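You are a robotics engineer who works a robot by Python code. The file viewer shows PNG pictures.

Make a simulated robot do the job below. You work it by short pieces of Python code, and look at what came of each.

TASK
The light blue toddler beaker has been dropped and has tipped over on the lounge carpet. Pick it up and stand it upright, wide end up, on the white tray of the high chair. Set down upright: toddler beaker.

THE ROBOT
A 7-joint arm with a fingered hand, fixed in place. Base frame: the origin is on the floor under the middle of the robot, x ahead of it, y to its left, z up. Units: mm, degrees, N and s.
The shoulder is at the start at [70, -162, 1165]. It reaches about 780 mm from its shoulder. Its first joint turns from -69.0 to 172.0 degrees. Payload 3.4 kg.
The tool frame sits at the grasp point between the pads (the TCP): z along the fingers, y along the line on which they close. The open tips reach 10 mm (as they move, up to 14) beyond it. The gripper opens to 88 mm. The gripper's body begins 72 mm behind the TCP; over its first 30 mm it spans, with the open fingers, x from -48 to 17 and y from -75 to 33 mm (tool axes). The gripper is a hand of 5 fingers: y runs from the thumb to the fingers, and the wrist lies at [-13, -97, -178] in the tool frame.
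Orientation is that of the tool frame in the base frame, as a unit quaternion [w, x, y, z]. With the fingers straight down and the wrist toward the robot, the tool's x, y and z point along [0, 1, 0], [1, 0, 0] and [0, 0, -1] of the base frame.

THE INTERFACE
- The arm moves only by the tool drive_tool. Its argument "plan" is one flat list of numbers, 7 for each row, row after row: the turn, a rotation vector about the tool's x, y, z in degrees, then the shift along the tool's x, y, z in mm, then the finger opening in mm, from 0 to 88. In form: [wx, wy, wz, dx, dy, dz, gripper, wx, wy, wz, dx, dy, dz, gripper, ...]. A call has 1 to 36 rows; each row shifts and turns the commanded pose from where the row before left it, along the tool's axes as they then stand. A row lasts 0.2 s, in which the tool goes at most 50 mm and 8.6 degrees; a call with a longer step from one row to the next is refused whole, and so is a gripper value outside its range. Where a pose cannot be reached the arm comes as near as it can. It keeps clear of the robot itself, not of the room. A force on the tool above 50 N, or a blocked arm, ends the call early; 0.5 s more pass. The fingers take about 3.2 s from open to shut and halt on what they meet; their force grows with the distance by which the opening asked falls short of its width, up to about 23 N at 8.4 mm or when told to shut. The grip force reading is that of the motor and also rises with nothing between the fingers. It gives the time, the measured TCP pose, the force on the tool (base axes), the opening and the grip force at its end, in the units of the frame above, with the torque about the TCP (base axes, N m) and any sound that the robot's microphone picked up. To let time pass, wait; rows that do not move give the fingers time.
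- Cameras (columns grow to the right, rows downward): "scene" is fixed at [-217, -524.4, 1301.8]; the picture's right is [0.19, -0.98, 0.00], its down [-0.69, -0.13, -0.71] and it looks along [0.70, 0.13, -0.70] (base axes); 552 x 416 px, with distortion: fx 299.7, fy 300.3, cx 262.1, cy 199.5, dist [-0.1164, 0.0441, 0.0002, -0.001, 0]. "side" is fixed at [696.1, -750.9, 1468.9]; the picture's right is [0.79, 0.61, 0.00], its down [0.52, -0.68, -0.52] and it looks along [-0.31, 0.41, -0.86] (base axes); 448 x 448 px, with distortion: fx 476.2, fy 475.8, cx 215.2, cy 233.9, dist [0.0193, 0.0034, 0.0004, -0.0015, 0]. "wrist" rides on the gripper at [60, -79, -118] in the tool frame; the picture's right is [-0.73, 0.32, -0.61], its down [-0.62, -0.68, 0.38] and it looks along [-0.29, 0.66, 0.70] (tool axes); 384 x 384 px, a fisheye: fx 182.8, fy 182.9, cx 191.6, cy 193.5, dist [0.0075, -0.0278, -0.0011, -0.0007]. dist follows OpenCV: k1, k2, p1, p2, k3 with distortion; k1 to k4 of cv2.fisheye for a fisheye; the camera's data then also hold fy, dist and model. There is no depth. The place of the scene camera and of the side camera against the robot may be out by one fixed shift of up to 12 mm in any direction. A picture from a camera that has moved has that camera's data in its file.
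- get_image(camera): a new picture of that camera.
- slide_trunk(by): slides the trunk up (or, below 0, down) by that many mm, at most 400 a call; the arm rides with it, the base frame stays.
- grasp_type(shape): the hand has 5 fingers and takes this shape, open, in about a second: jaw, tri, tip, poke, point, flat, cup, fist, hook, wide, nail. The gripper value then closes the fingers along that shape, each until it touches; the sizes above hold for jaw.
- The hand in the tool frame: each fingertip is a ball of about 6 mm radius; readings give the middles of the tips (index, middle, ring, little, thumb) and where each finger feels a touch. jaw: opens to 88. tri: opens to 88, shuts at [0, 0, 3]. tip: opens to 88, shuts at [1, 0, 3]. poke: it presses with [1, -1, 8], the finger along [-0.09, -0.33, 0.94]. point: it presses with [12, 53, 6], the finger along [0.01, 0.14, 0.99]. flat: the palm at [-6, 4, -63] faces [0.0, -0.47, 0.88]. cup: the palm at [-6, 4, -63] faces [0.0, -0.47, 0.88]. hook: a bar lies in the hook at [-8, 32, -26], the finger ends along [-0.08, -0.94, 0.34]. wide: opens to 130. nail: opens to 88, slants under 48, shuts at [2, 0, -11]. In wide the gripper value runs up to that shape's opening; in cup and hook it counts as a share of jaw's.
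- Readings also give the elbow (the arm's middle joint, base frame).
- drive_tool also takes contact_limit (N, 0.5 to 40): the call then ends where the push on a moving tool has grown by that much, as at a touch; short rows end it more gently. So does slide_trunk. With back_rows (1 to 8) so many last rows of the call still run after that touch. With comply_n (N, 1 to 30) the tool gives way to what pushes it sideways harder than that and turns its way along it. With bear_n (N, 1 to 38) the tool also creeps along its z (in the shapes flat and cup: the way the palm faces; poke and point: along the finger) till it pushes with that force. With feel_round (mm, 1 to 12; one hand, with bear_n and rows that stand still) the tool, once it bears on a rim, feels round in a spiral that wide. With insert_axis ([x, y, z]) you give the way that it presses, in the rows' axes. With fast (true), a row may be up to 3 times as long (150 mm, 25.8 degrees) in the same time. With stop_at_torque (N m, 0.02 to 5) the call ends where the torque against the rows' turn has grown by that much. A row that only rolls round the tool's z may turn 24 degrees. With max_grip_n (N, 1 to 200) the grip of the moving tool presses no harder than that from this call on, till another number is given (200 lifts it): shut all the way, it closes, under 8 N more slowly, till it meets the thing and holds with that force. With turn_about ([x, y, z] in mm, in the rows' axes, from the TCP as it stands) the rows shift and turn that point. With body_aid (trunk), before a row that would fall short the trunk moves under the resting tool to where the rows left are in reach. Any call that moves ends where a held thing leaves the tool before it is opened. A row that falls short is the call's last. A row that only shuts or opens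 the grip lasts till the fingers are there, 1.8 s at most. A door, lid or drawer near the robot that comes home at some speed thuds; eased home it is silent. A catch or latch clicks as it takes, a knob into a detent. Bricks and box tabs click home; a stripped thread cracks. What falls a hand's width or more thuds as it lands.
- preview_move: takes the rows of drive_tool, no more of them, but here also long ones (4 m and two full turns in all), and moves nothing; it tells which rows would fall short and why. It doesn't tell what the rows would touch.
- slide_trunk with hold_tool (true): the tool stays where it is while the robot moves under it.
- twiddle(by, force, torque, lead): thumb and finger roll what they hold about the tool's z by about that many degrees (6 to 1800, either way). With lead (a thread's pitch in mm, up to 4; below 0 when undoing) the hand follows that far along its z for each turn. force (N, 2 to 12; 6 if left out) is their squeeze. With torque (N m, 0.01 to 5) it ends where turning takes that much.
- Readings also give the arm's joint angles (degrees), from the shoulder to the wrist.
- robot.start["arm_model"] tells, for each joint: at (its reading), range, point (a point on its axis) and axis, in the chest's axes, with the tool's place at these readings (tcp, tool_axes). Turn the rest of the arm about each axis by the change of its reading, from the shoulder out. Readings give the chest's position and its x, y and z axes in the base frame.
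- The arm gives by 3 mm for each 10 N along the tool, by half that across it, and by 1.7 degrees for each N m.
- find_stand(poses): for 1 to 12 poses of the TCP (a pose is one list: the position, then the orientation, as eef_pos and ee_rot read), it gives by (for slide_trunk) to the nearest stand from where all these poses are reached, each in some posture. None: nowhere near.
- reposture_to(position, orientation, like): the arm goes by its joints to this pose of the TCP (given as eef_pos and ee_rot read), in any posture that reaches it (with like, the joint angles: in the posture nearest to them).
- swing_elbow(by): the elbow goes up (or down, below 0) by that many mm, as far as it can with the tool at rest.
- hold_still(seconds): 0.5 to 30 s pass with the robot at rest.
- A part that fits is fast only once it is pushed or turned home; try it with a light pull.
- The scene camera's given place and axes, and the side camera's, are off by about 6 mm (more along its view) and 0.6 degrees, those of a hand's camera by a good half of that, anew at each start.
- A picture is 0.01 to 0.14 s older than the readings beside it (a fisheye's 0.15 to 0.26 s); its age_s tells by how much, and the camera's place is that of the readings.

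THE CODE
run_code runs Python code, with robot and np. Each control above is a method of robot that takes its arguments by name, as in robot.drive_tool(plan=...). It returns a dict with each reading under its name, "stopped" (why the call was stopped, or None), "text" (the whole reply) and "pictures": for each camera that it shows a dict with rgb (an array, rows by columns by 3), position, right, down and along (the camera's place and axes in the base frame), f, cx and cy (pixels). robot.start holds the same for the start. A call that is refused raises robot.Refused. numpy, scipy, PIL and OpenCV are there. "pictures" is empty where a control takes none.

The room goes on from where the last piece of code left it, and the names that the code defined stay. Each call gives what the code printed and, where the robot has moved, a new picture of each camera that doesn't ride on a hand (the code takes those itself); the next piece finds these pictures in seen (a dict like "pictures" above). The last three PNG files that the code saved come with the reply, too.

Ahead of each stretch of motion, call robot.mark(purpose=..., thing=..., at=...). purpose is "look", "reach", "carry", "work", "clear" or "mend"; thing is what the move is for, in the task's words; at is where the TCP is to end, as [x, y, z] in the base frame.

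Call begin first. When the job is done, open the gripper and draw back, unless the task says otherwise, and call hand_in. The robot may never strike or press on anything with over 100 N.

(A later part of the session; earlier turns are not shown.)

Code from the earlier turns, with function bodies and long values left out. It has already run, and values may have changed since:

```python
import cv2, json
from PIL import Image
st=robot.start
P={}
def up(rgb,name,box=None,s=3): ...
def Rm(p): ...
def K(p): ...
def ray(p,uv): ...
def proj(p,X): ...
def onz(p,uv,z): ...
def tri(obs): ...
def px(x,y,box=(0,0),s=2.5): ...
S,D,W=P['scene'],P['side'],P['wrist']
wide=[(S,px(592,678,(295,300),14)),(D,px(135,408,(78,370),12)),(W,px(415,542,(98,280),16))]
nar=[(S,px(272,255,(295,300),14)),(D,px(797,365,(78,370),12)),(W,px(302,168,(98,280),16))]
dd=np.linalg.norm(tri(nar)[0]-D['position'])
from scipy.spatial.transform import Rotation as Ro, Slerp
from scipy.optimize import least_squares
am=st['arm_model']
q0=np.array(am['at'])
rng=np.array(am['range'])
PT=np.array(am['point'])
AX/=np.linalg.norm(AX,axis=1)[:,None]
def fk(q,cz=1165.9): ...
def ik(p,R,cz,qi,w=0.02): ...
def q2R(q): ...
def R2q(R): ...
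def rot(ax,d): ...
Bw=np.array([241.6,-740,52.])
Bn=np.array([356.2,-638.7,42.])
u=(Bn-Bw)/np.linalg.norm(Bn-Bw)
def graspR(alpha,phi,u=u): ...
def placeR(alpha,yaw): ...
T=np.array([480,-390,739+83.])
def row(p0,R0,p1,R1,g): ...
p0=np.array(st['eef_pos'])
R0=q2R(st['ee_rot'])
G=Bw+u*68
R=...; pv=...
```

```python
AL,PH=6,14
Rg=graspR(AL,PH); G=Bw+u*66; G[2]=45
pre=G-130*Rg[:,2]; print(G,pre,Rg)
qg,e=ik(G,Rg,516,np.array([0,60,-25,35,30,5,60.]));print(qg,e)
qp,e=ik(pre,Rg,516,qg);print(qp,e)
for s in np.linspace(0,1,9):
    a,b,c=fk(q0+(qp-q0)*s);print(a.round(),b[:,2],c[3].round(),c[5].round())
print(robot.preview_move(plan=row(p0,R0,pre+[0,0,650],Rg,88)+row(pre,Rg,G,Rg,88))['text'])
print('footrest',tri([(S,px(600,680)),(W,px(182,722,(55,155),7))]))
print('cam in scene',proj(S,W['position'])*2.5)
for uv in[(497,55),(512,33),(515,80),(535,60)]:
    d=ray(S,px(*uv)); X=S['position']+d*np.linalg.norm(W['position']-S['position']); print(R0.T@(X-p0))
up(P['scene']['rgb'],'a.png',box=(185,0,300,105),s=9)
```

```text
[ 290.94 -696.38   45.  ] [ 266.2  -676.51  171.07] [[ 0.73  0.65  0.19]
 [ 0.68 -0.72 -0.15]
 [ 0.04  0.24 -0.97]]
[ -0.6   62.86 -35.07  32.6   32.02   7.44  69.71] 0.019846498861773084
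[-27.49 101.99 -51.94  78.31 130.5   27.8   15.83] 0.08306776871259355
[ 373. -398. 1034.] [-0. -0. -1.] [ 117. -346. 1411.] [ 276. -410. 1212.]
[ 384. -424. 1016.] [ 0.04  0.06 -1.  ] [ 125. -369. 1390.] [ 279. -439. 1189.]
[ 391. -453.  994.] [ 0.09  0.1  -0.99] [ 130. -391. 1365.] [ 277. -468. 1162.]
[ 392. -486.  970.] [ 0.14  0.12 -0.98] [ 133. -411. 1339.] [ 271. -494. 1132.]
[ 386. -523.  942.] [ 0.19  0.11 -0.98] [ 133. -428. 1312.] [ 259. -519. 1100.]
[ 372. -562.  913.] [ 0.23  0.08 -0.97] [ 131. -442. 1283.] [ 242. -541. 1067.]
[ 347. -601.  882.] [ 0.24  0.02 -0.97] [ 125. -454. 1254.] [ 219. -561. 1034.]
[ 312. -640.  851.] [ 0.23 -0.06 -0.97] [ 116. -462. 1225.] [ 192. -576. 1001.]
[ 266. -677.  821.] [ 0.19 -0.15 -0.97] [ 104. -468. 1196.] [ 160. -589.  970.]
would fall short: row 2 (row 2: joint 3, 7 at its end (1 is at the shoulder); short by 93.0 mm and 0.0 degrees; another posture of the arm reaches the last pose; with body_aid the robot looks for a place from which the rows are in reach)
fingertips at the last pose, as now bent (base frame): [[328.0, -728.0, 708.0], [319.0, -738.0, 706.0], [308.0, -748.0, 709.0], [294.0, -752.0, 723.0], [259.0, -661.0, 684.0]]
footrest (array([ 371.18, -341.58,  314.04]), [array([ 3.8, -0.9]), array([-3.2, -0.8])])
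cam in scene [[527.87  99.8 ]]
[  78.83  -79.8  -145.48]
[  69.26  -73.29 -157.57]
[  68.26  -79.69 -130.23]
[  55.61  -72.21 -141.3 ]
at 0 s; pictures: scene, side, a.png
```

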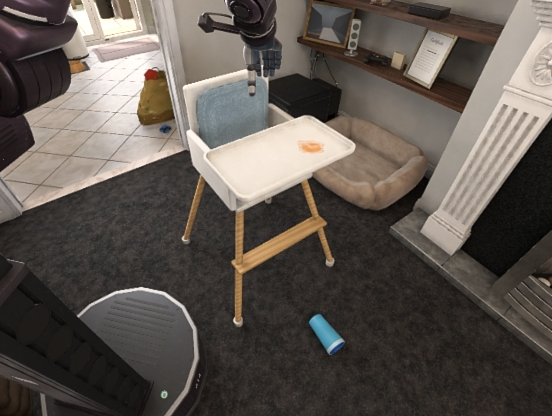

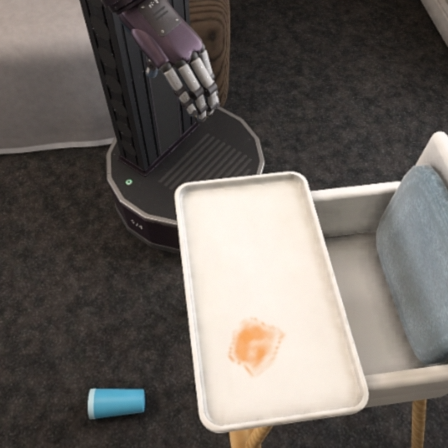

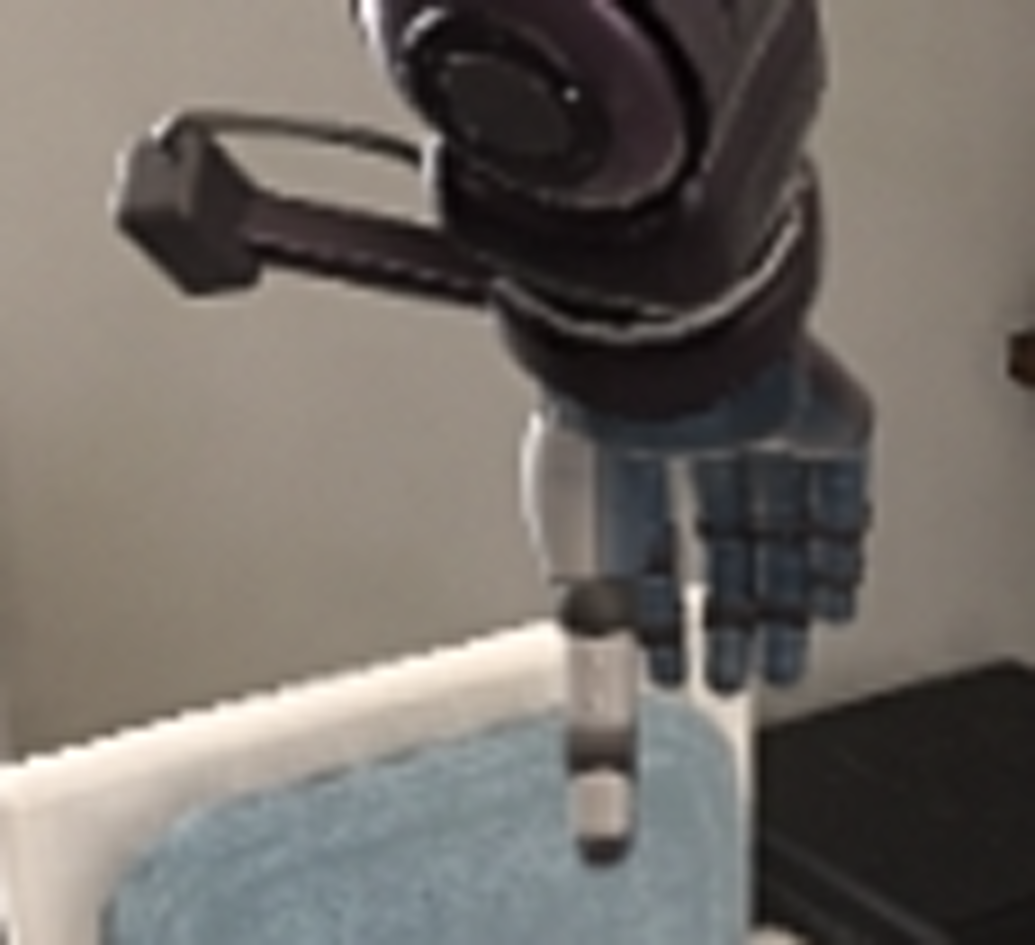

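```python
def ikfix(p,R,cz,qi,j,val):
    def f(q):
        a,b,_=fk(q,cz); return np.r_[a-p,3*np.degrees(Ro.from_matrix(b.T@R).as_rotvec()),(q[j]-val)]
    s=least_squares(f,np.clip(qi,rng[:,0]+.01,rng[:,1]-.01),bounds=(rng[:,0],rng[:,1]))
    return s.x,np.linalg.norm(s.fun)
T=np.array([501,-418,739+87.]); Rp=placeR(AL,-5)
for name,p,R,cz in(('pre',pre,Rg,516),('grasp',G,Rg,516),('place',T,Rp,1116),('place',T,Rp,1166)):
    print(name)
    for v in(-60,-45,-30,-15,0,15,30,45):
        q,e=ikfix(p,R,cz,np.array([-10,60,v,60,10,-10,50.]),2,v);print(' ',q.round(),round(e,1),fk(q,cz)[2][3].round())
```

```text
pre
  [-15. 100. -60.  78. 131.  25.  11.] 0.0 [  91. -470.  544.]
  [-40. 105. -45.  78. 130.  31.  22.] 0.0 [ 122. -465.  549.]
  [-66. 113. -37.  78. 133.  42.  37.] 7.9 [ 175. -452.  540.]
  [-66. 111. -34.  76. 133.  40.  35.] 21.5 [ 167. -455.  535.]
  [-66.  73.  27.  71. 164.   8. -57.] 34.9 [   9. -461.  462.]
  [-66.  69.  34.  76.  23. -12.  78.] 21.5 [ -10. -455.  456.]
  [-66.  67.  37.  78.  32. -15.  66.] 7.9 [ -18. -452.  453.]
  [-40.  51.  45.  78.  50. -32.  19.] 0.0 [ -31. -415.  367.]
grasp
  [  7.  66. -60.  33.  70.  12.  49.] 0.0 [ 102. -434.  372.]
  [  2.  64. -45.  33.  51.   9.  58.] 0.0 [  95. -432.  366.]
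  [ -2.  62. -30.  33.  19.   7.  79.] 0.0 [  89. -428.  358.]
  [ -4.  59. -15.  33. -26.   7. 112.] 0.0 [  84. -422.  349.]
  [ -5.  55.   0.  33. 119. -10. -47.] 0.0 [  81. -415.  338.]
  [ -4.  51.  15.  33.  96. -15. -40.] 0.0 [  82. -406.  326.]
  [ -2.  47.  30.  33.  80. -20. -41.] 0.0 [  87. -397.  315.]
  [  2.  43.  45.  33.  66. -26. -45.] 0.0 [  98. -387.  306.]
place
  [ 22.  75. -60.  73.  32.  48. -48.] 0.0 [ 121. -453. 1025.]
  [ 12.  73. -45.  73.  24.  46. -43.] 0.0 [ 111. -451. 1012.]
  [  3.  69. -30.  73.  12.  45. -36.] 0.0 [ 101. -445.  995.]
  [ -3.  63. -15.  73.  -4.  44. -25.] 0.0 [  90. -434.  970.]
  [ -5.  55.   0.  73. -26.  47. -12.] 0.0 [  82. -414.  937.]
  [ -3.  44.  15.  73. -49.  54.   1.] 0.0 [  86. -382.  899.]
  [  3.  33.  30.  73. -70.  67.  10.] 0.0 [ 108. -342.  867.]
  [ 12.  23.  45.  73. -89.  81.  12.] 0.0 [ 145. -302.  850.]
place
  [ 21.  66. -60.  61.  28.  54. -47.] 0.0 [ 135. -434. 1034.]
  [ 13.  64. -45.  61.  17.  52. -42.] 0.0 [ 124. -430. 1020.]
  [  7.  60. -30.  61.   3.  51. -34.] 0.0 [ 114. -421. 1003.]
  [  3.  54. -15.  61. -13.  51. -25.] 0.0 [ 105. -408.  981.]
  [  1.  47.  -0.  61. -32.  55. -16.] 0.0 [ 102. -388.  957.]
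  [  3.  39.  15.  61. -52.  61.  -7.] 0.0 [ 107. -361.  932.]
  [  7.  30.  30.  61. -71.  71.  -1.] 0.0 [ 125. -330.  912.]
  [ 13.  23.  45.  61. -88.  81.   1.] 0.4 [ 151. -301.  902.]
at 0 s; pictures: none, as the robot has not moved
```

```python
print('sofa',[onz(D,uv,0) for uv in[(0,153),(112,143)]])
pre=G-95*Rg[:,2]
for v in(0,15,30,45):
    q,e=ikfix(pre,Rg,516,np.array([-30,55,v,65,50,-25,20.]),2,v);print(' ',q.round(),round(e,1),fk(q,516)[2][3].round())
qp,e=ikfix(pre,Rg,516,np.array([-30,55,25,65,50,-25,20.]),2,25)
for s in np.linspace(0,1,11):
    a,b,c=fk(q0+(qp-q0)*s);print(a.round(),b[:,2],c[3].round(),c[5].round())
print(pre,qp)
```

```text
sofa [array([-748.87, -269.58,    0.  ]), array([-433.46,   39.31,    0.  ])]
  [-63.  85.   3.  68. -46. -16. 172.] 9.2 [  61. -470.  481.]
  [-66.  79.  16.  70. -32. -11. 148.] 2.2 [  35. -467.  472.]
  [-43.  59.  30.  70.  48. -18.  34.] 0.0 [ -12. -435.  394.]
  [-25.  45.  45.  70.  49. -35.   3.] 0.0 [  -0. -394.  324.]
[ 373. -398. 1034.] [-0. -0. -1.] [ 117. -346. 1411.] [ 276. -410. 1212.]
[ 406. -395. 1011.] [ 0.04  0.02 -1.  ] [ 133. -377. 1380.] [ 303. -418. 1185.]
[ 435. -396.  989.] [ 0.09  0.05 -1.  ] [ 142. -404. 1345.] [ 325. -426. 1157.]
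[ 459. -402.  969.] [ 0.14  0.08 -0.99] [ 146. -427. 1306.] [ 340. -436. 1129.]
[ 477. -418.  949.] [ 0.2   0.09 -0.97] [ 143. -446. 1266.] [ 347. -450. 1101.]
[ 486. -444.  928.] [ 0.26  0.09 -0.96] [ 132. -459. 1226.] [ 346. -469. 1074.]
[ 482. -482.  905.] [ 0.3   0.07 -0.95] [ 116. -467. 1187.] [ 335. -491. 1045.]
[ 462. -528.  879.] [ 0.32  0.03 -0.95] [  93. -470. 1151.] [ 313. -518. 1017.]
[ 422. -581.  849.] [ 0.31 -0.03 -0.95] [  65. -468. 1119.] [ 278. -545.  988.]
[ 359. -634.  817.] [ 0.27 -0.09 -0.96] [  32. -460. 1092.] [ 229. -572.  960.]
[ 273. -682.  787.] [ 0.19 -0.15 -0.97] [  -4. -448. 1071.] [ 166. -594.  936.]
[ 272.86 -681.86  137.13] [-49.93  65.43  25.    70.28  36.93 -12.93  55.98]
at 0 s; pictures: none, as the robot has not moved
```

```python
qp,e=ikfix(pre,Rg,516,np.array([-35,55,35,65,50,-25,20.]),2,35);print(qp,e)
def L(x): return [float(v) for v in x]
robot.mark(purpose='reach',thing='toddler beaker',at=L(G))
r=robot.grasp_type(shape='wide')
r=robot.reposture_to(position=L(pre+[0,0,650]),orientation=R2q(Rg),like=L(qp));print(r['text'])
def pose(r): return np.array(r['eef_pos']),q2R(r['ee_rot'])
p,R=pose(r)
print(robot.preview_move(plan=row(p,R,G+[0,0,645],Rg,100))['text'])
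W1=robot.get_image(camera='wrist')['pictures']['wrist'];up(W1['rgb'],'wrist.png',s=2.5)
```

```text
[-36.87  53.94  35.    70.29  50.97 -24.17  20.58] 2.9688606329775365e-12
clock: 4.1
eef_pos: [272.7, -682.7, 785.4]
ee_rot: [0.105, 0.924, 0.362, 0.062]
wrist_force: [0.1, 0.1, 0.4]
wrist_torque: [-0.03, 0.0, 0.0]
grip_width: 129.1
grasp_force: 0.0
shape: wide
fingertips: [[3.9, 69.5, -11.2], [-8.9, 70.4, -10.8], [-22.7, 72.6, -13.5], [-39.2, 65.8, -32.5], [0.1, -70.4, -12.7]]
joint angles: [-37.3, 53.7, 36.1, 71.0, 51.0, -24.9, 20.1]
elbow: [-12.6, -421.4, 1014.6]
trunk travel left (down, up): [-652.0, 288.0]
chest position: [0.3, -2.6, 1164.9]
chest axes: [[1.0, 0.0, 0.0005], [0.0, 1.0, 0.0028], [-0.0005, -0.0028, 1.0]]
every row is in reach
fingertips at the last pose, as now bent (base frame): [[338.0, -741.0, 721.0], [329.0, -751.0, 719.0], [319.0, -761.0, 722.0], [299.0, -765.0, 739.0], [242.0, -643.0, 687.0]]
at 4 s; pictures: scene, side, wrist.png
```

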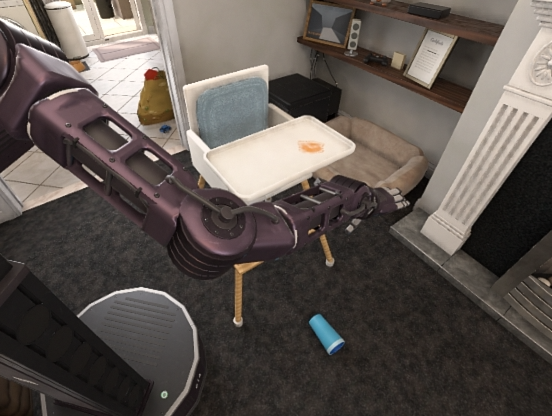

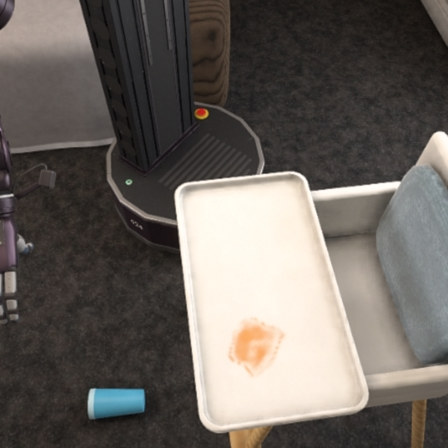

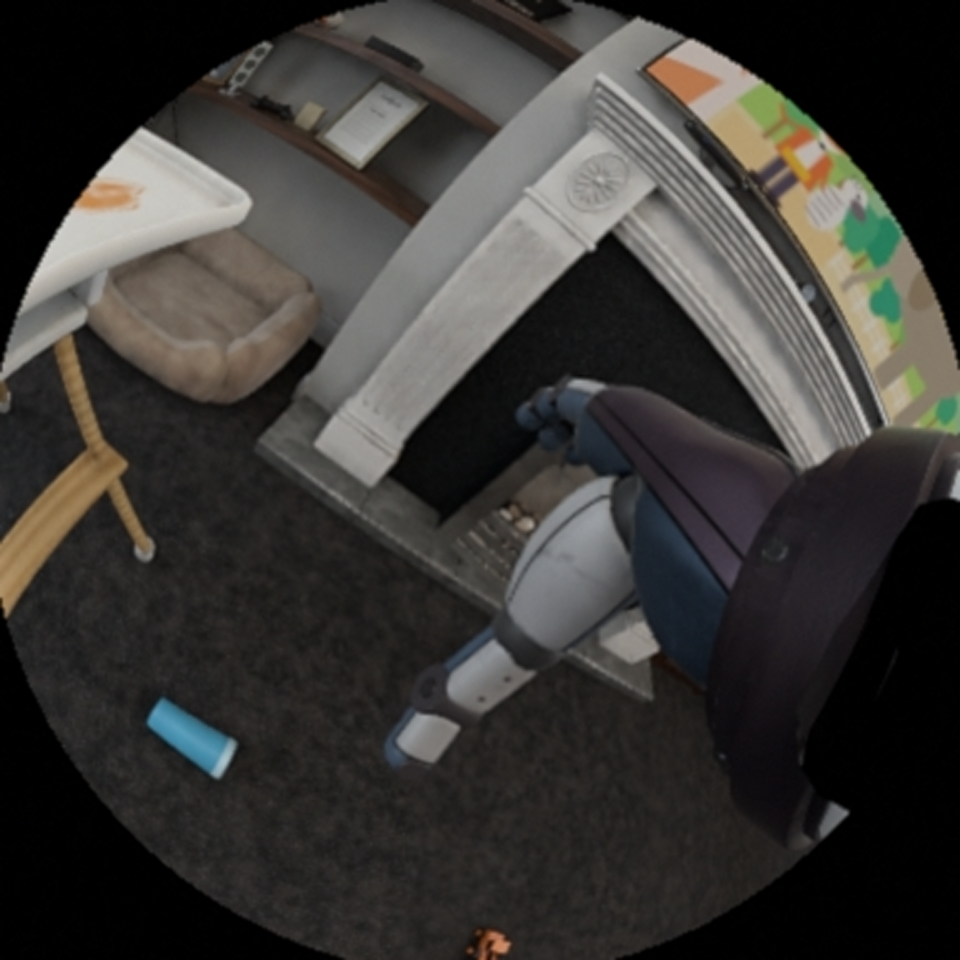

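```python
r=robot.slide_trunk(by=-400);print(r['text'])
W2=robot.get_image(camera='wrist')['pictures']['wrist'];up(W2['rgb'],'wrist.png',s=2.5)
```

```text
clock: 9.4
eef_pos: [273.3, -682.0, 387.2]
ee_rot: [0.106, 0.924, 0.362, 0.062]
wrist_force: [0.1, -0.3, 0.4]
wrist_torque: [0.0, -0.01, -0.02]
grip_width: 129.1
grasp_force: 0.0
shape: wide
fingertips: [[3.9, 69.5, -11.2], [-8.9, 70.4, -10.8], [-22.7, 72.6, -13.5], [-39.2, 65.8, -32.5], [0.1, -70.4, -12.7]]
joint angles: [-37.1, 53.5, 36.2, 71.1, 50.7, -25.1, 19.9]
elbow: [-13.9, -422.2, 616.7]
trunk travel left (down, up): [-252.0, 688.0]
chest position: [-0.9, -3.1, 766.3]
chest axes: [[1.0, 0.0, 0.0006], [0.0, 1.0, 0.0027], [-0.0006, -0.0027, 1.0]]
at 9 s; pictures: scene, side, wrist.png
```

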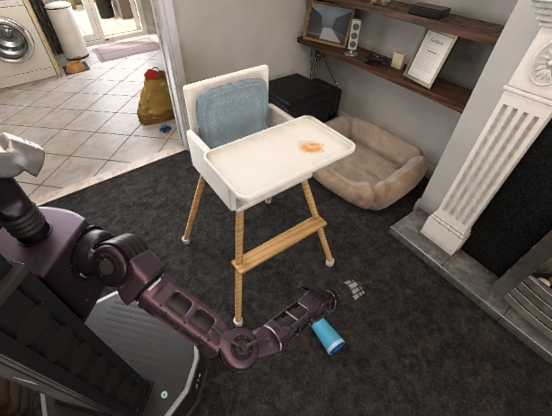

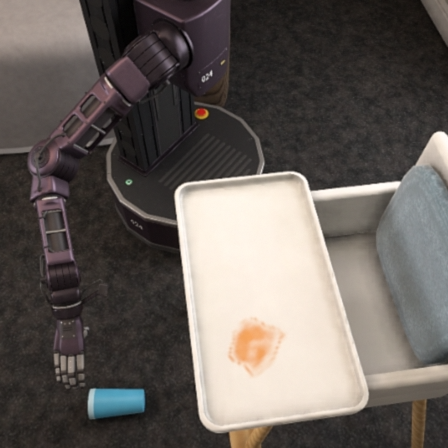

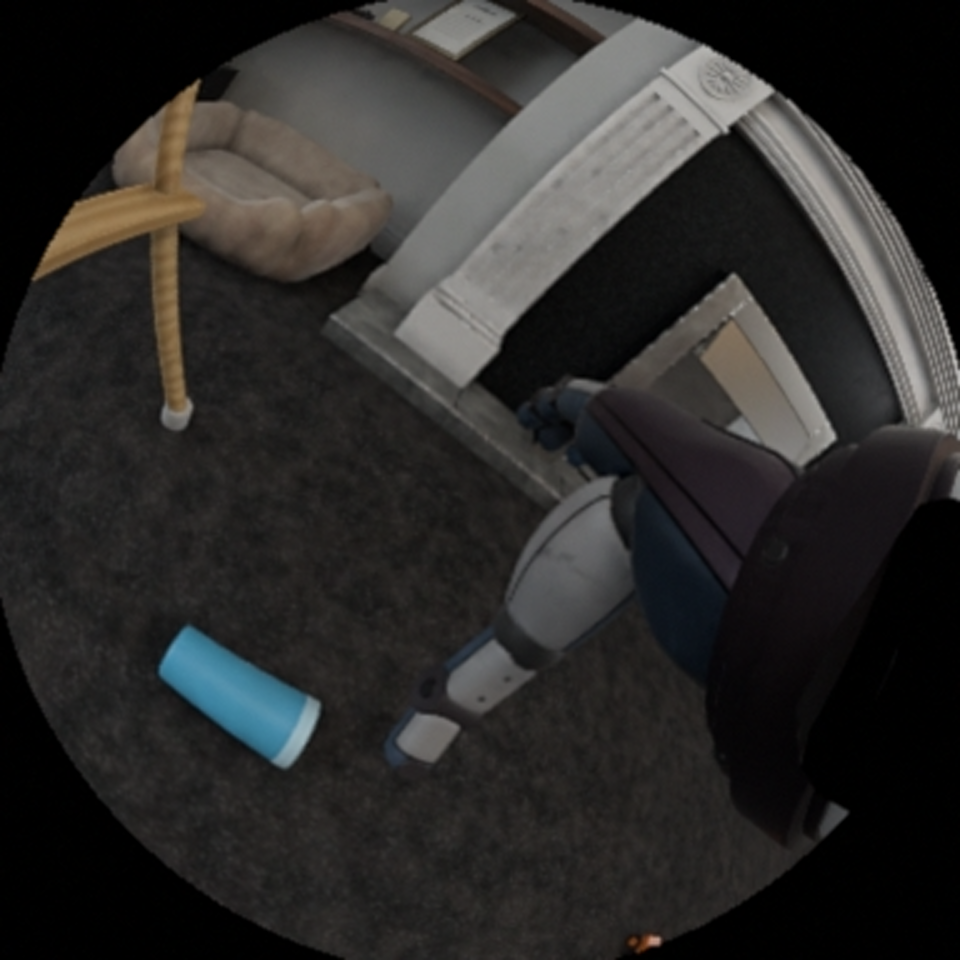

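```python
r=robot.slide_trunk(by=-250);print(r['text'])
W3=robot.get_image(camera='wrist')['pictures']['wrist'];up(W3['rgb'],'wrist.png',s=2.5)
```

```text
clock: 13.1
eef_pos: [273.8, -682.4, 137.0]
ee_rot: [0.106, 0.924, 0.362, 0.062]
wrist_force: [0.4, 0.5, 0.3]
wrist_torque: [0.01, 0.01, -0.01]
grip_width: 129.1
grasp_force: 0.1
shape: wide
fingertips: [[3.9, 69.5, -11.2], [-8.9, 70.4, -10.8], [-22.7, 72.6, -13.5], [-39.2, 65.8, -32.5], [0.1, -70.4, -12.7]]
joint angles: [-37.2, 53.6, 36.3, 70.9, 51.2, -25.0, 19.6]
elbow: [-12.3, -419.0, 366.4]
trunk travel left (down, up): [-2.0, 938.0]
chest position: [0.5, -1.3, 515.5]
chest axes: [[1.0, 0.0, 0.0006], [0.0, 1.0, 0.0027], [-0.0006, -0.0027, 1.0]]
at 13 s; pictures: scene, side, wrist.png
```

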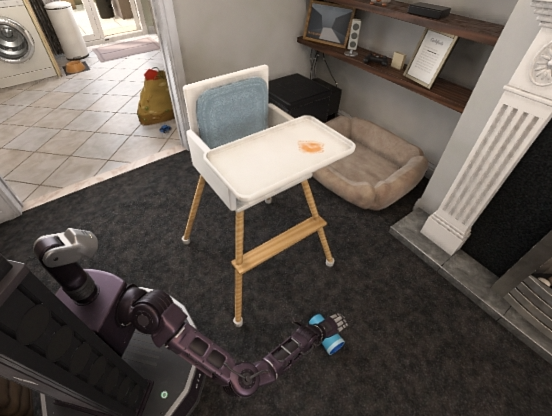

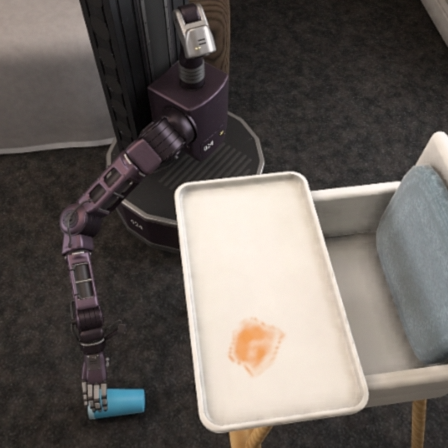

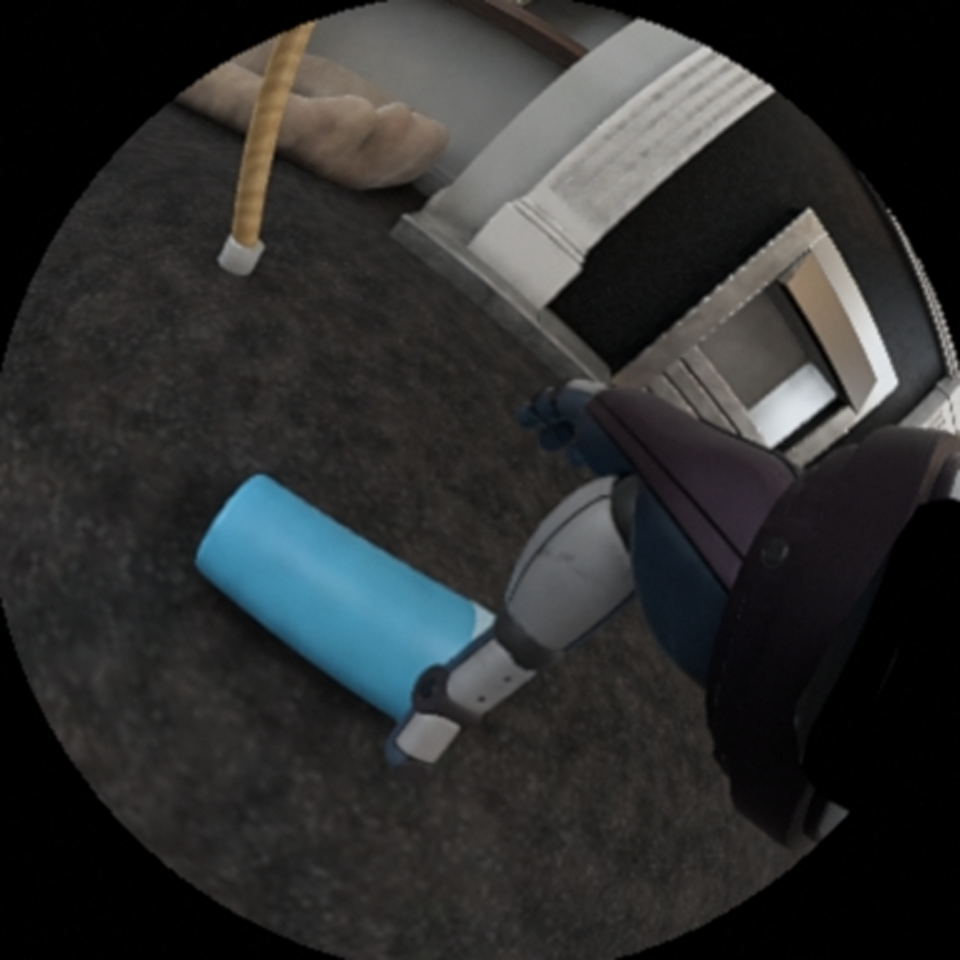

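```python
from scipy.spatial import ConvexHull
def outline(p,seed,s=4,thr=None,excl=None):
    a=cv2.resize(np.asarray(p['rgb']).astype(np.float32),None,fx=s,fy=s,interpolation=cv2.INTER_LINEAR)[:,:,2]
    sx,sy=int(seed[0]*s),int(seed[1]*s)
    if thr is None: thr=(a[sy,sx]*0.85+35)/2
    m=(a>thr).astype(np.uint8);n,lab=cv2.connectedComponents(m);m=(lab==lab[sy,sx]).astype(np.uint8)
    c=max(cv2.findContours(m,cv2.RETR_EXTERNAL,cv2.CHAIN_APPROX_NONE)[0],key=len).reshape(-1,2)
    c=(c+.5)/s-.5
    if excl: c=c[~excl(c)]
    return c[np.linspace(0,len(c)-1,80).astype(int)]
def conepts(a,b,ra,rb,n=60):
    d=(b-a)/np.linalg.norm(b-a);e=np.cross(d,[0.3,0.5,0.8]);e/=np.linalg.norm(e);f=np.cross(d,e)
    t=np.linspace(0,2*np.pi,n,endpoint=False);c=np.outer(np.cos(t),e)+np.outer(np.sin(t),f)
    return np.r_[a+ra*c,b+rb*c]
def sil_res(pos,rays,X,f):
    z=X.mean(0)-pos;z/=np.linalg.norm(z);x=np.cross(z,[.2,.9,.1]);x/=np.linalg.norm(x);B=np.c_[x,np.cross(z,x),z]
    a=(X-pos)@B;a=a[:,:2]/a[:,2:];b=rays@B;b=b[:,:2]/b[:,2:]
    eq=ConvexHull(a).equations
    return (b@eq[:,:2].T+eq[:,2]).max(1)*f
mid=(Bw+Bn)/2
views=[S,D,W,W1,W2,W3]
outs=[outline(p,proj(p,mid)[0]) for p in views[:5]]+[outline(W3,proj(W3,mid)[0],excl=lambda c:(c[:,0]+c[:,1])*2.5>1075)]
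rays=[np.array([ray(p,uv) for uv in o]) for p,o in zip(views,outs)]
def f(x):
    X=conepts(x[:3],x[3:6],x[6],x[7]);res=[]
    for i,(p,rs) in enumerate(zip(views,rays)):
        k=8+6*min(i,2);Rc=Rm(p);dR=Rc@Ro.from_rotvec(np.radians(x[k:k+3])).as_matrix()@Rc.T
        res.append(sil_res(p['position']+Rc@x[k+3:k+6],rs@dR.T,X,p['f'])/1.0)
    res+= [x[8:11]/.4,x[11:14]/6,x[14:17]/.4,x[17:20]/6,x[20:23]/.25,x[23:26]/2]
    return np.concatenate(res)
s=least_squares(f,np.r_[Bw,Bn,41,31,np.zeros(18)],loss='soft_l1');x=s.x
print(x[:8],np.linalg.norm(x[:3]-x[3:6]),x[8:].reshape(3,6),np.sqrt((s.fun[:480].reshape(6,80)**2).mean(1)))
print(np.sqrt(np.diag(np.linalg.inv(s.jac.T@s.jac)))[:8])
fit=x.copy()
def draw(p,pts,name,s=3,box=None):
    im=cv2.resize(np.asarray(p['rgb']).astype(np.uint8),None,fx=s,fy=s,interpolation=cv2.INTER_CUBIC)
    for uv in proj(p,pts): cv2.circle(im,tuple(int(round(v)) for v in (uv+.5)*s-.5),2,(255,0,0),-1)
    if box: im=im[box[1]*s:box[3]*s,box[0]*s:box[2]*s]
    Image.fromarray(im).save(name)
p,R=pose(r)
draw(W3,np.r_[conepts(x[:3],x[3:6],x[6],x[7]),p+np.array(r['fingertips'])@R.T],'a.png')
```

```text
[ 238.26 -741.43   37.86  351.27 -642.3    31.36   39.79   29.93] 150.4667105601333 [[-0.28 -0.08  0.19 -1.79  1.88 -2.  ]
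 [-0.2  -0.06 -0.16  0.47  2.3   1.24]
 [-0.09  0.35  0.3  -0.06  4.9  -9.9 ]] [0.37 0.25 0.21 0.35 0.26 0.21]
[1.99 3.33 5.16 2.05 3.47 4.9  0.38 0.35]
at 13 s; pictures: a.png
```

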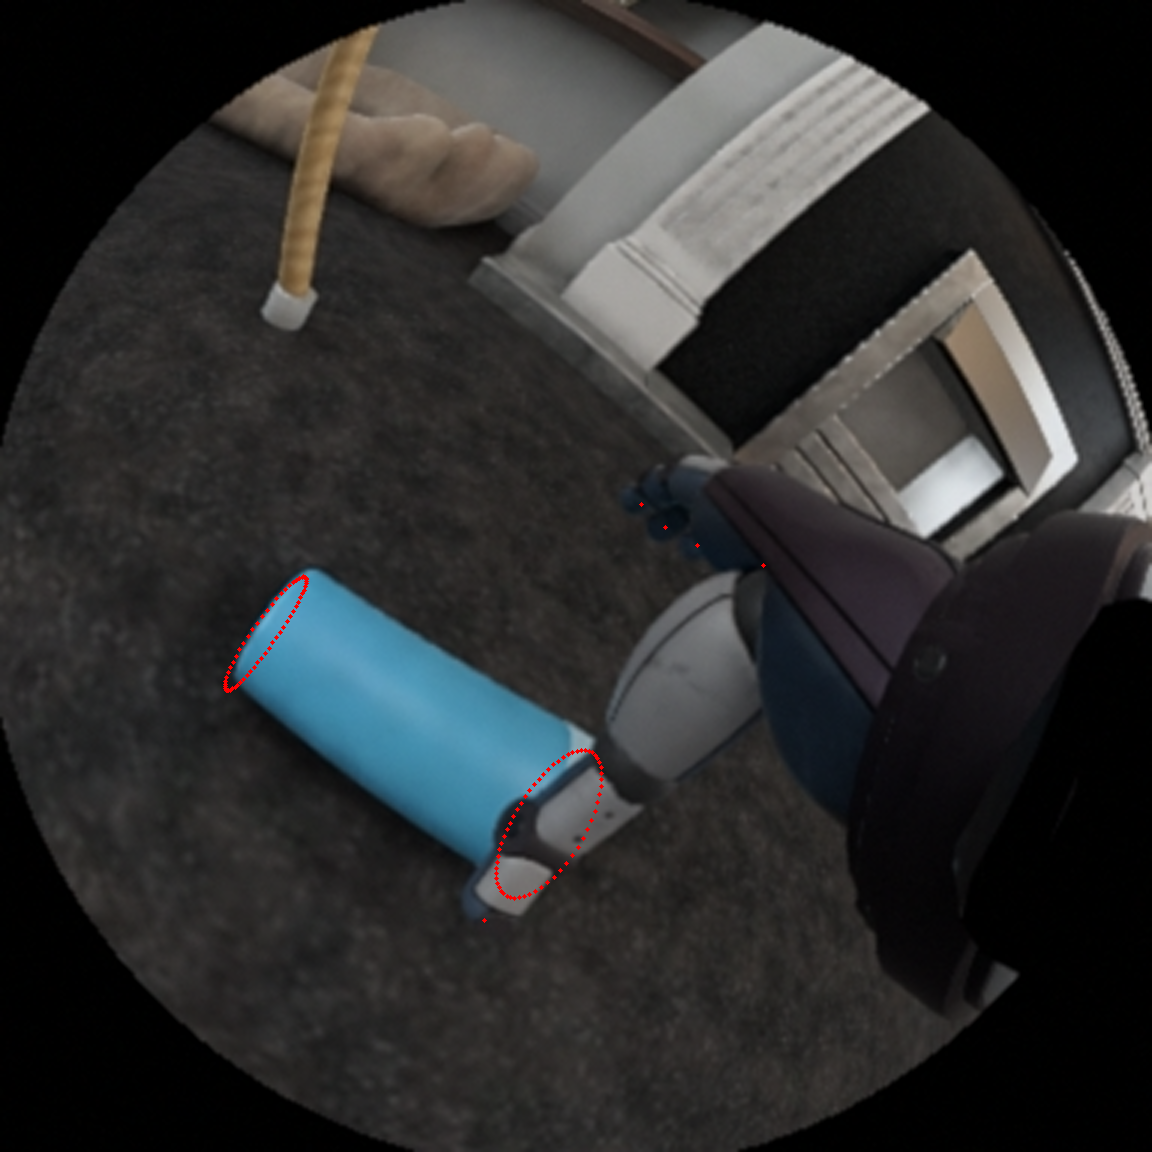

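```python
def crop(p,pts,box,s=10,gam=0.55):
    a=(255*(np.asarray(p['rgb'])/255.)**gam).astype(np.uint8)[box[1]:box[3],box[0]:box[2]]
    im=cv2.resize(a,None,fx=s,fy=s,interpolation=cv2.INTER_CUBIC)
    for uv in proj(p,pts): cv2.circle(im,tuple(int(round(v)) for v in (uv-box[:2]+.5)*s-.5),2,(255,0,0),-1)
    return im
t0=p0+np.array(st['fingertips'])@R0.T; t3=p+np.array(r['fingertips'])@R.T
Image.fromarray(np.r_[np.concatenate([crop(W,t0,np.array((180,160,230,210))),crop(W,t0,np.array((145,245,195,295)))],1),np.concatenate([crop(W3,t3,np.array((195,145,245,195))),crop(W3,t3,np.array((145,270,195,320)))],1)]).save('a.png')
print(np.linalg.norm(t0-W['position'],axis=1),np.linalg.norm(t3-W3['position'],axis=1))
Image.fromarray(np.concatenate([crop(seen['scene'],t3,np.array((300,300,360,360))),crop(seen['side'],t3,np.array((70,370,130,430)))],1)).save('b.png')
Image.fromarray(np.concatenate([crop(S,t0,np.array((235,45,295,105))),crop(D,t0,np.array((165,70,225,130)))],1)).save('c.png')
S3,D3=seen['scene'],seen['side']
```

```text
[184.56 190.26 194.76 189.49 136.45] [192.36 197.27 202.62 195.76 121.54]
at 13 s; pictures: a.png, b.png, c.png
```

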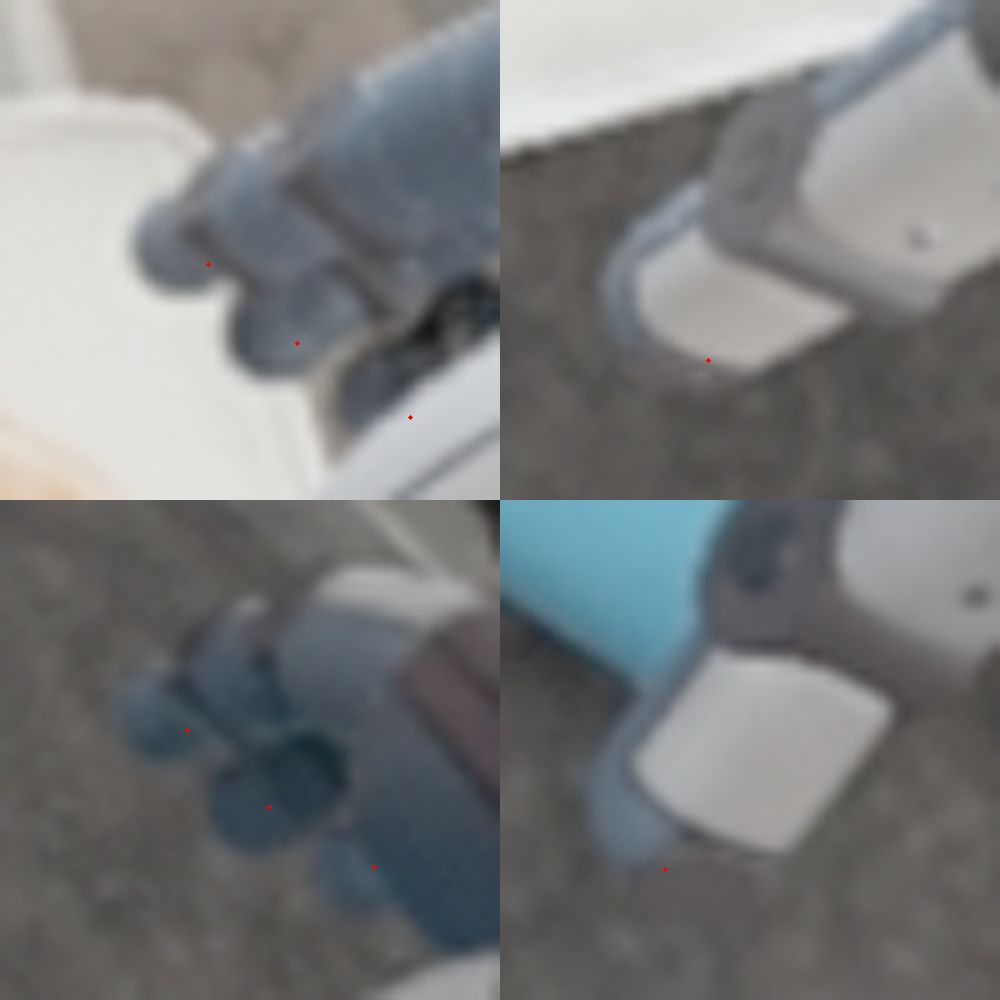

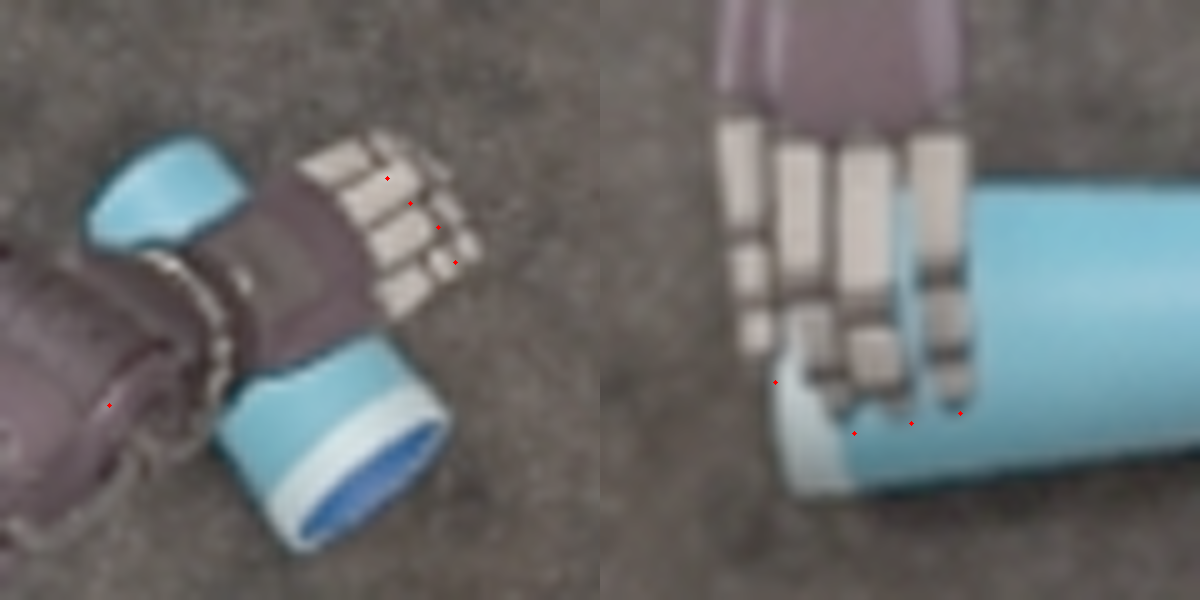

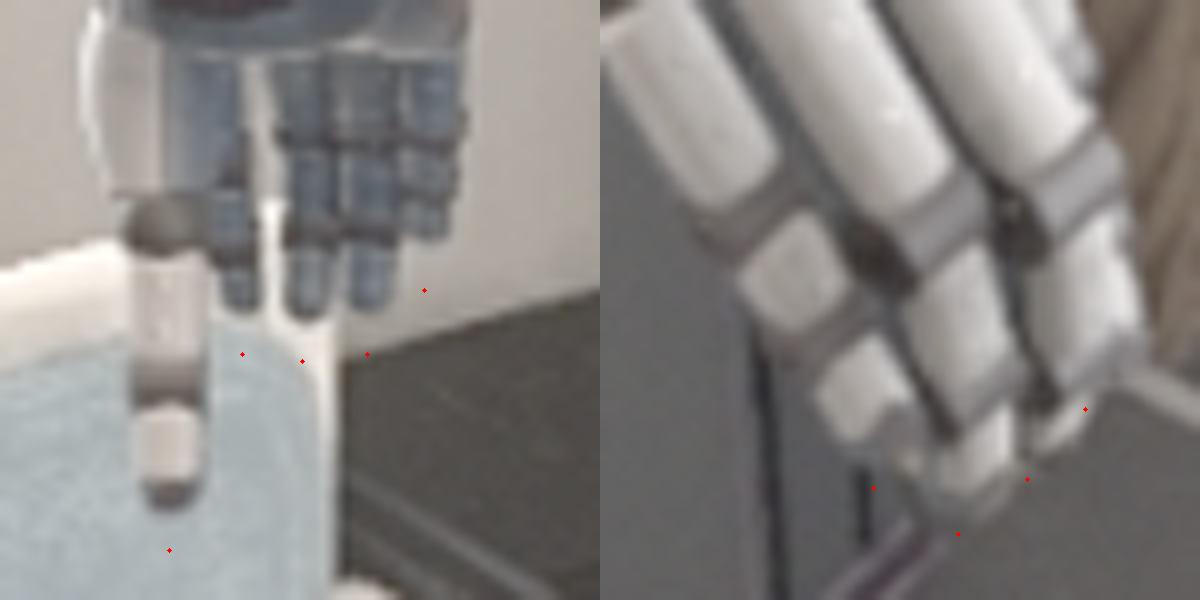

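```python
known=[(S,0,t0[0],px(242,291,(235,45),10),.7),(S,0,t0[1],px(306,297,(235,45),10),.7),(S,0,t0[2],px(369,289,(235,45),10),.7),(S,0,t0[4],px(169,483,(235,45),10),.7),
 (D,1,t0[1],px(362,487,(165,70),10),1.2),(D,1,t0[0],px(280,440,(165,70),10),1.2),
 (D,1,t3[0],px(355,392,(70,370),10),.7),(D,1,t3[1],px(296,400,(70,370),10),.7),(D,1,t3[2],px(238,403,(70,370),10),.7),
 (W,2,t0[0],px(181,248,(180,160),10),.7),(W,2,t0[1],px(277,333,(180,160),10),.7),(W,2,t0[4],px(180,315,(145,245),10),1.5),
 (W3,2,t3[0],px(162,220,(195,145),10),.7),(W3,2,t3[1],px(254,306,(195,145),10),.7),(W3,2,t3[4],px(160,330,(145,270),10),2)]
cam={id(S):0,id(D):1}
feats={'stain':[(S,px(778,367)),(D,px(638,865)),(W,px(462,537)),(W1,px(107,197))],
'nl':[(S,px(513,385)),(D,px(758,438)),(W,px(188,425))],'nr':[(S,px(608,497)),(D,px(446,468)),(W,px(222,671))],
'fr':[(S,px(886,368)),(D,px(515,1070)),(W1,px(249,203))],'fl':[(S,px(768,291)),(D,px(912,1016))],
'f1':[(S,px(595,805)),(W,px(164,675))],'f2':[(S,px(824,657)),(W1,px(143,550)),(W2,px(176,416)),(W3,px(241,256))],'f3':[(S,px(465,601)),(W,px(138,455))],
'hearth':[(S,px(976,569)),(W1,px(257,441)),(W2,px(330,316)),(W3,px(403,216))]}
F0=np.array([tri(o)[0] for o in feats.values()])
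def corr(p,c):
    q=dict(p);Rc=Rm(p);Rn=Rc@Ro.from_rotvec(np.radians(c[:3])).as_matrix()
    q['position']=p['position']+Rc@c[3:6];q['right'],q['down'],q['along']=Rn.T;return q
def f(x,floor=0):
    X=conepts(x[:3],x[3:6],x[6],x[7]);C=x[8:26].reshape(3,6);res=[]
    for i,(p,rs) in enumerate(zip(views,rays)):
        q=corr(p,C[min(i,2)]);res.append((sil_res(q['position'],rs@Rm(p)@Rm(q).T,X,p['f'])-x[-1])/2.5)
    for p,k,Xk,uv,sg in known: res.append((proj(corr(p,C[k]),Xk)[0]-uv)/sg)
    for o,Xk in zip(feats.values(),x[26:-1].reshape(-1,3)):
        for p,uv in o: res.append((proj(corr(p,C[cam.get(id(p),2)]),Xk)[0]-uv)/1.0)
    res+=[C[0,:3]/.4,C[0,3:]/8,C[1,:3]/.4,C[1,3:]/8,C[2,:3]/.25,C[2,3:]/np.array([2,2,4]),[x[-1]/.3]]
    if floor: res.append([(x[2]-x[6])/.7,(x[5]-x[7])/.7])
    return np.concatenate(res)
for fl in (0,1):
    s=least_squares(f,np.r_[fit[:8],np.zeros(18),F0.ravel(),0],args=(fl,));x=s.x
    print(x[:8],np.linalg.norm(x[:3]-x[3:6]),x[-1],s.cost);print(x[8:26].reshape(3,6));print(dict(zip(feats,x[26:-1].reshape(-1,3).round().tolist())))
    print(np.sqrt(np.diag(np.linalg.inv(s.jac.T@s.jac)))[:8])
fit=x.copy();C=x[8:26].reshape(3,6);FE=dict(zip(feats,x[26:-1].reshape(-1,3)))
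```

```text
[ 241.81 -740.36   43.27  352.99 -642.29   35.47   38.98   29.41] 148.4509123724828 0.14114486322274486 122.69506942184827
[[-0.01 -0.31 -0.08  2.87 10.22  8.16]
 [-0.54 -0.09  0.76 12.02 -3.77 -3.72]
 [ 0.23 -0.12 -0.03  1.78  1.75 -8.21]]
{'stain': [611.0, -527.0, 726.0], 'nl': [495.0, -198.0, 735.0], 'nr': [322.0, -367.0, 743.0], 'fr': [624.0, -668.0, 738.0], 'fl': [794.0, -502.0, 732.0], 'f1': [285.0, -318.0, 14.0], 'f2': [665.0, -698.0, 17.0], 'f3': [675.0, 74.0, -3.0], 'hearth': [930.0, -1014.0, 50.0]}
[1.52 1.52 2.58 1.24 1.42 2.51 0.98 0.8 ]
[ 241.82 -742.24   40.18  355.1  -643.66   30.77   39.95   30.42] 150.45326703139918 -0.044042274756922815 125.83520437523691
[[-0.02 -0.3  -0.13  3.05 10.3   7.5 ]
 [-0.71 -0.03  0.82 11.26 -6.11 -2.52]
 [ 0.3  -0.04 -0.01  1.39  2.1  -8.73]]
{'stain': [611.0, -527.0, 726.0], 'nl': [496.0, -198.0, 734.0], 'nr': [323.0, -367.0, 742.0], 'fr': [623.0, -668.0, 738.0], 'fl': [794.0, -502.0, 732.0], 'f1': [286.0, -318.0, 9.0], 'f2': [665.0, -698.0, 17.0], 'f3': [679.0, 76.0, -11.0], 'hearth': [930.0, -1014.0, 51.0]}
[1.33 1.27 0.93 0.92 1.09 0.84 0.77 0.64]
at 13 s; pictures: none, as the robot has not moved
```

```python
Bw=np.array([241.8,-741.7,40.5]);Bn=np.array([354.5,-643.3,30.7]);u=(Bn-Bw)/np.linalg.norm(Bn-Bw)
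G=Bw+u*65;print(G)
p,R=pose(r)
def path(p,R,p1,R1,g0,g1,n,ease=True):
    sl=Slerp([0,1],Ro.from_matrix([R,R1]));rows=[];pa,Ra=p,R
    for i in range(1,n+1):
        t=i/n; s=(t*t*(3-2*t)*.6+.4*t) if ease else t
        pb=p+(p1-p)*s;Rb=sl(min(s,1)).as_matrix();rows+=row(pa,Ra,pb,Rb,g0+(g1-g0)*t);pa,Ra=pb,Rb
    return rows
for al,ph in((6,14),(5,16),(4,14),(8,16),(2,14)):
    Rg=graspR(al,ph,u)
    print(al,ph,ik(G,Rg,515.5,np.array([-4,51,15,33,96,-15,-40.])),robot.preview_move(plan=path(p,R,G,Rg,100,100,7))['text'])
```

```text
[ 290.66 -699.04   36.25]
6 14 (array([  2.54,  49.22,  20.6 ,  23.8 , 100.28, -18.02, -55.44]), np.float64(0.04151508724436889)) every row is in reach
fingertips at the last pose, as now bent (base frame): [[336.0, -744.0, 65.0], [327.0, -754.0, 64.0], [317.0, -764.0, 67.0], [297.0, -768.0, 83.0], [241.0, -646.0, 32.0]]
5 16 (array([  0.11,  48.  ,  22.03,  27.25, 100.21, -15.4 , -55.62]), np.float64(0.03434284369869043)) every row is in reach
fingertips at the last pose, as now bent (base frame): [[336.0, -743.0, 67.0], [326.0, -753.0, 67.0], [316.0, -763.0, 69.0], [297.0, -766.0, 86.0], [241.0, -646.0, 29.0]]
4 14 (array([ -0.32,  49.96,  14.95,  28.11,  95.81, -14.13, -44.37]), np.float64(0.01122267988393986)) every row is in reach
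fingertips at the last pose, as now bent (base frame): [[337.0, -744.0, 65.0], [327.0, -754.0, 64.0], [317.0, -764.0, 67.0], [298.0, -767.0, 84.0], [241.0, -645.0, 32.0]]
8 16 (array([  5.62,  48.21,  28.93,  18.6 , 106.04, -21.69, -70.85]), np.float64(0.11075432916859052)) every row is in reach
fingertips at the last pose, as now bent (base frame): [[336.0, -743.0, 68.0], [326.0, -754.0, 66.0], [316.0, -764.0, 68.0], [296.0, -767.0, 84.0], [241.0, -646.0, 29.0]]
2 14 (array([ -2.29,  51.22,   8.91,  31.25,  87.61, -10.63, -29.98]), np.float64(0.03494162171580619)) every row is in reach
fingertips at the last pose, as now bent (base frame): [[337.0, -744.0, 65.0], [327.0, -754.0, 65.0], [317.0, -763.0, 68.0], [299.0, -766.0, 86.0], [242.0, -645.0, 32.0]]
at 13 s; pictures: scene, side
```

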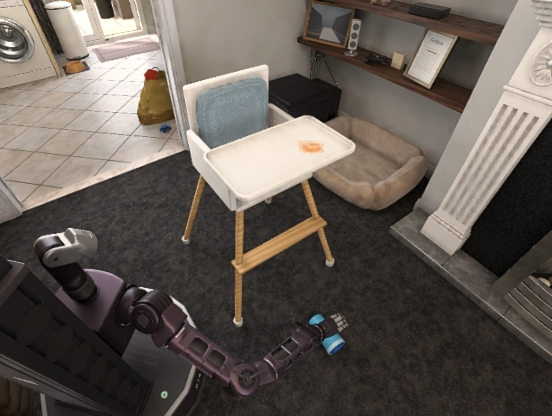

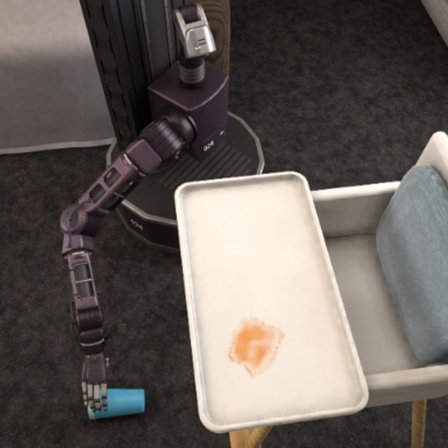

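```python
Rg=graspR(6,14,u)
robot.mark(purpose='reach',thing='toddler beaker',at=L(G))
r=robot.drive_tool(plan=path(p,R,G,Rg,129,100,9));print(r['text'])
W4=robot.get_image(camera='wrist')['pictures']['wrist'];p,R=pose(r)
draw(corr(W4,C[2]),np.r_[conepts(Bw,Bn,40,30),p+np.array(r['fingertips'])@R.T],'a.png')
print(R.T@(Bw-p),R.T@(Bn-p))
```

```text
clock: 16.1
eef_pos: [289.9, -698.8, 36.1]
ee_rot: [0.106, 0.926, 0.358, 0.059]
wrist_force: [0.9, 0.3, 0.6]
wrist_torque: [-0.02, 0.02, -0.03]
grip_width: 99.9
grasp_force: 0.1
shape: wide
fingertips: [[4.6, 56.5, -0.8], [-8.9, 56.7, -0.4], [-23.0, 56.4, -3.5], [-36.0, 53.5, -20.7], [0.0, -55.6, -2.4]]
joint angles: [-0.6, 49.7, 18.8, 27.4, 98.6, -16.7, -49.4]
elbow: [92.7, -403.1, 322.4]
joints allow a turn about the tool's z of: [0.0, 0.0]
trunk travel left (down, up): [-2.0, 938.0]
chest position: [0.7, -1.3, 515.5]
chest axes: [[1.0, 0.0, 0.0003], [0.0, 1.0, 0.0027], [-0.0003, -0.0027, 1.0]]
[-64.26   0.71  -6.57] [84.9   0.69  8.65]
at 16 s; pictures: scene, side, a.png
```

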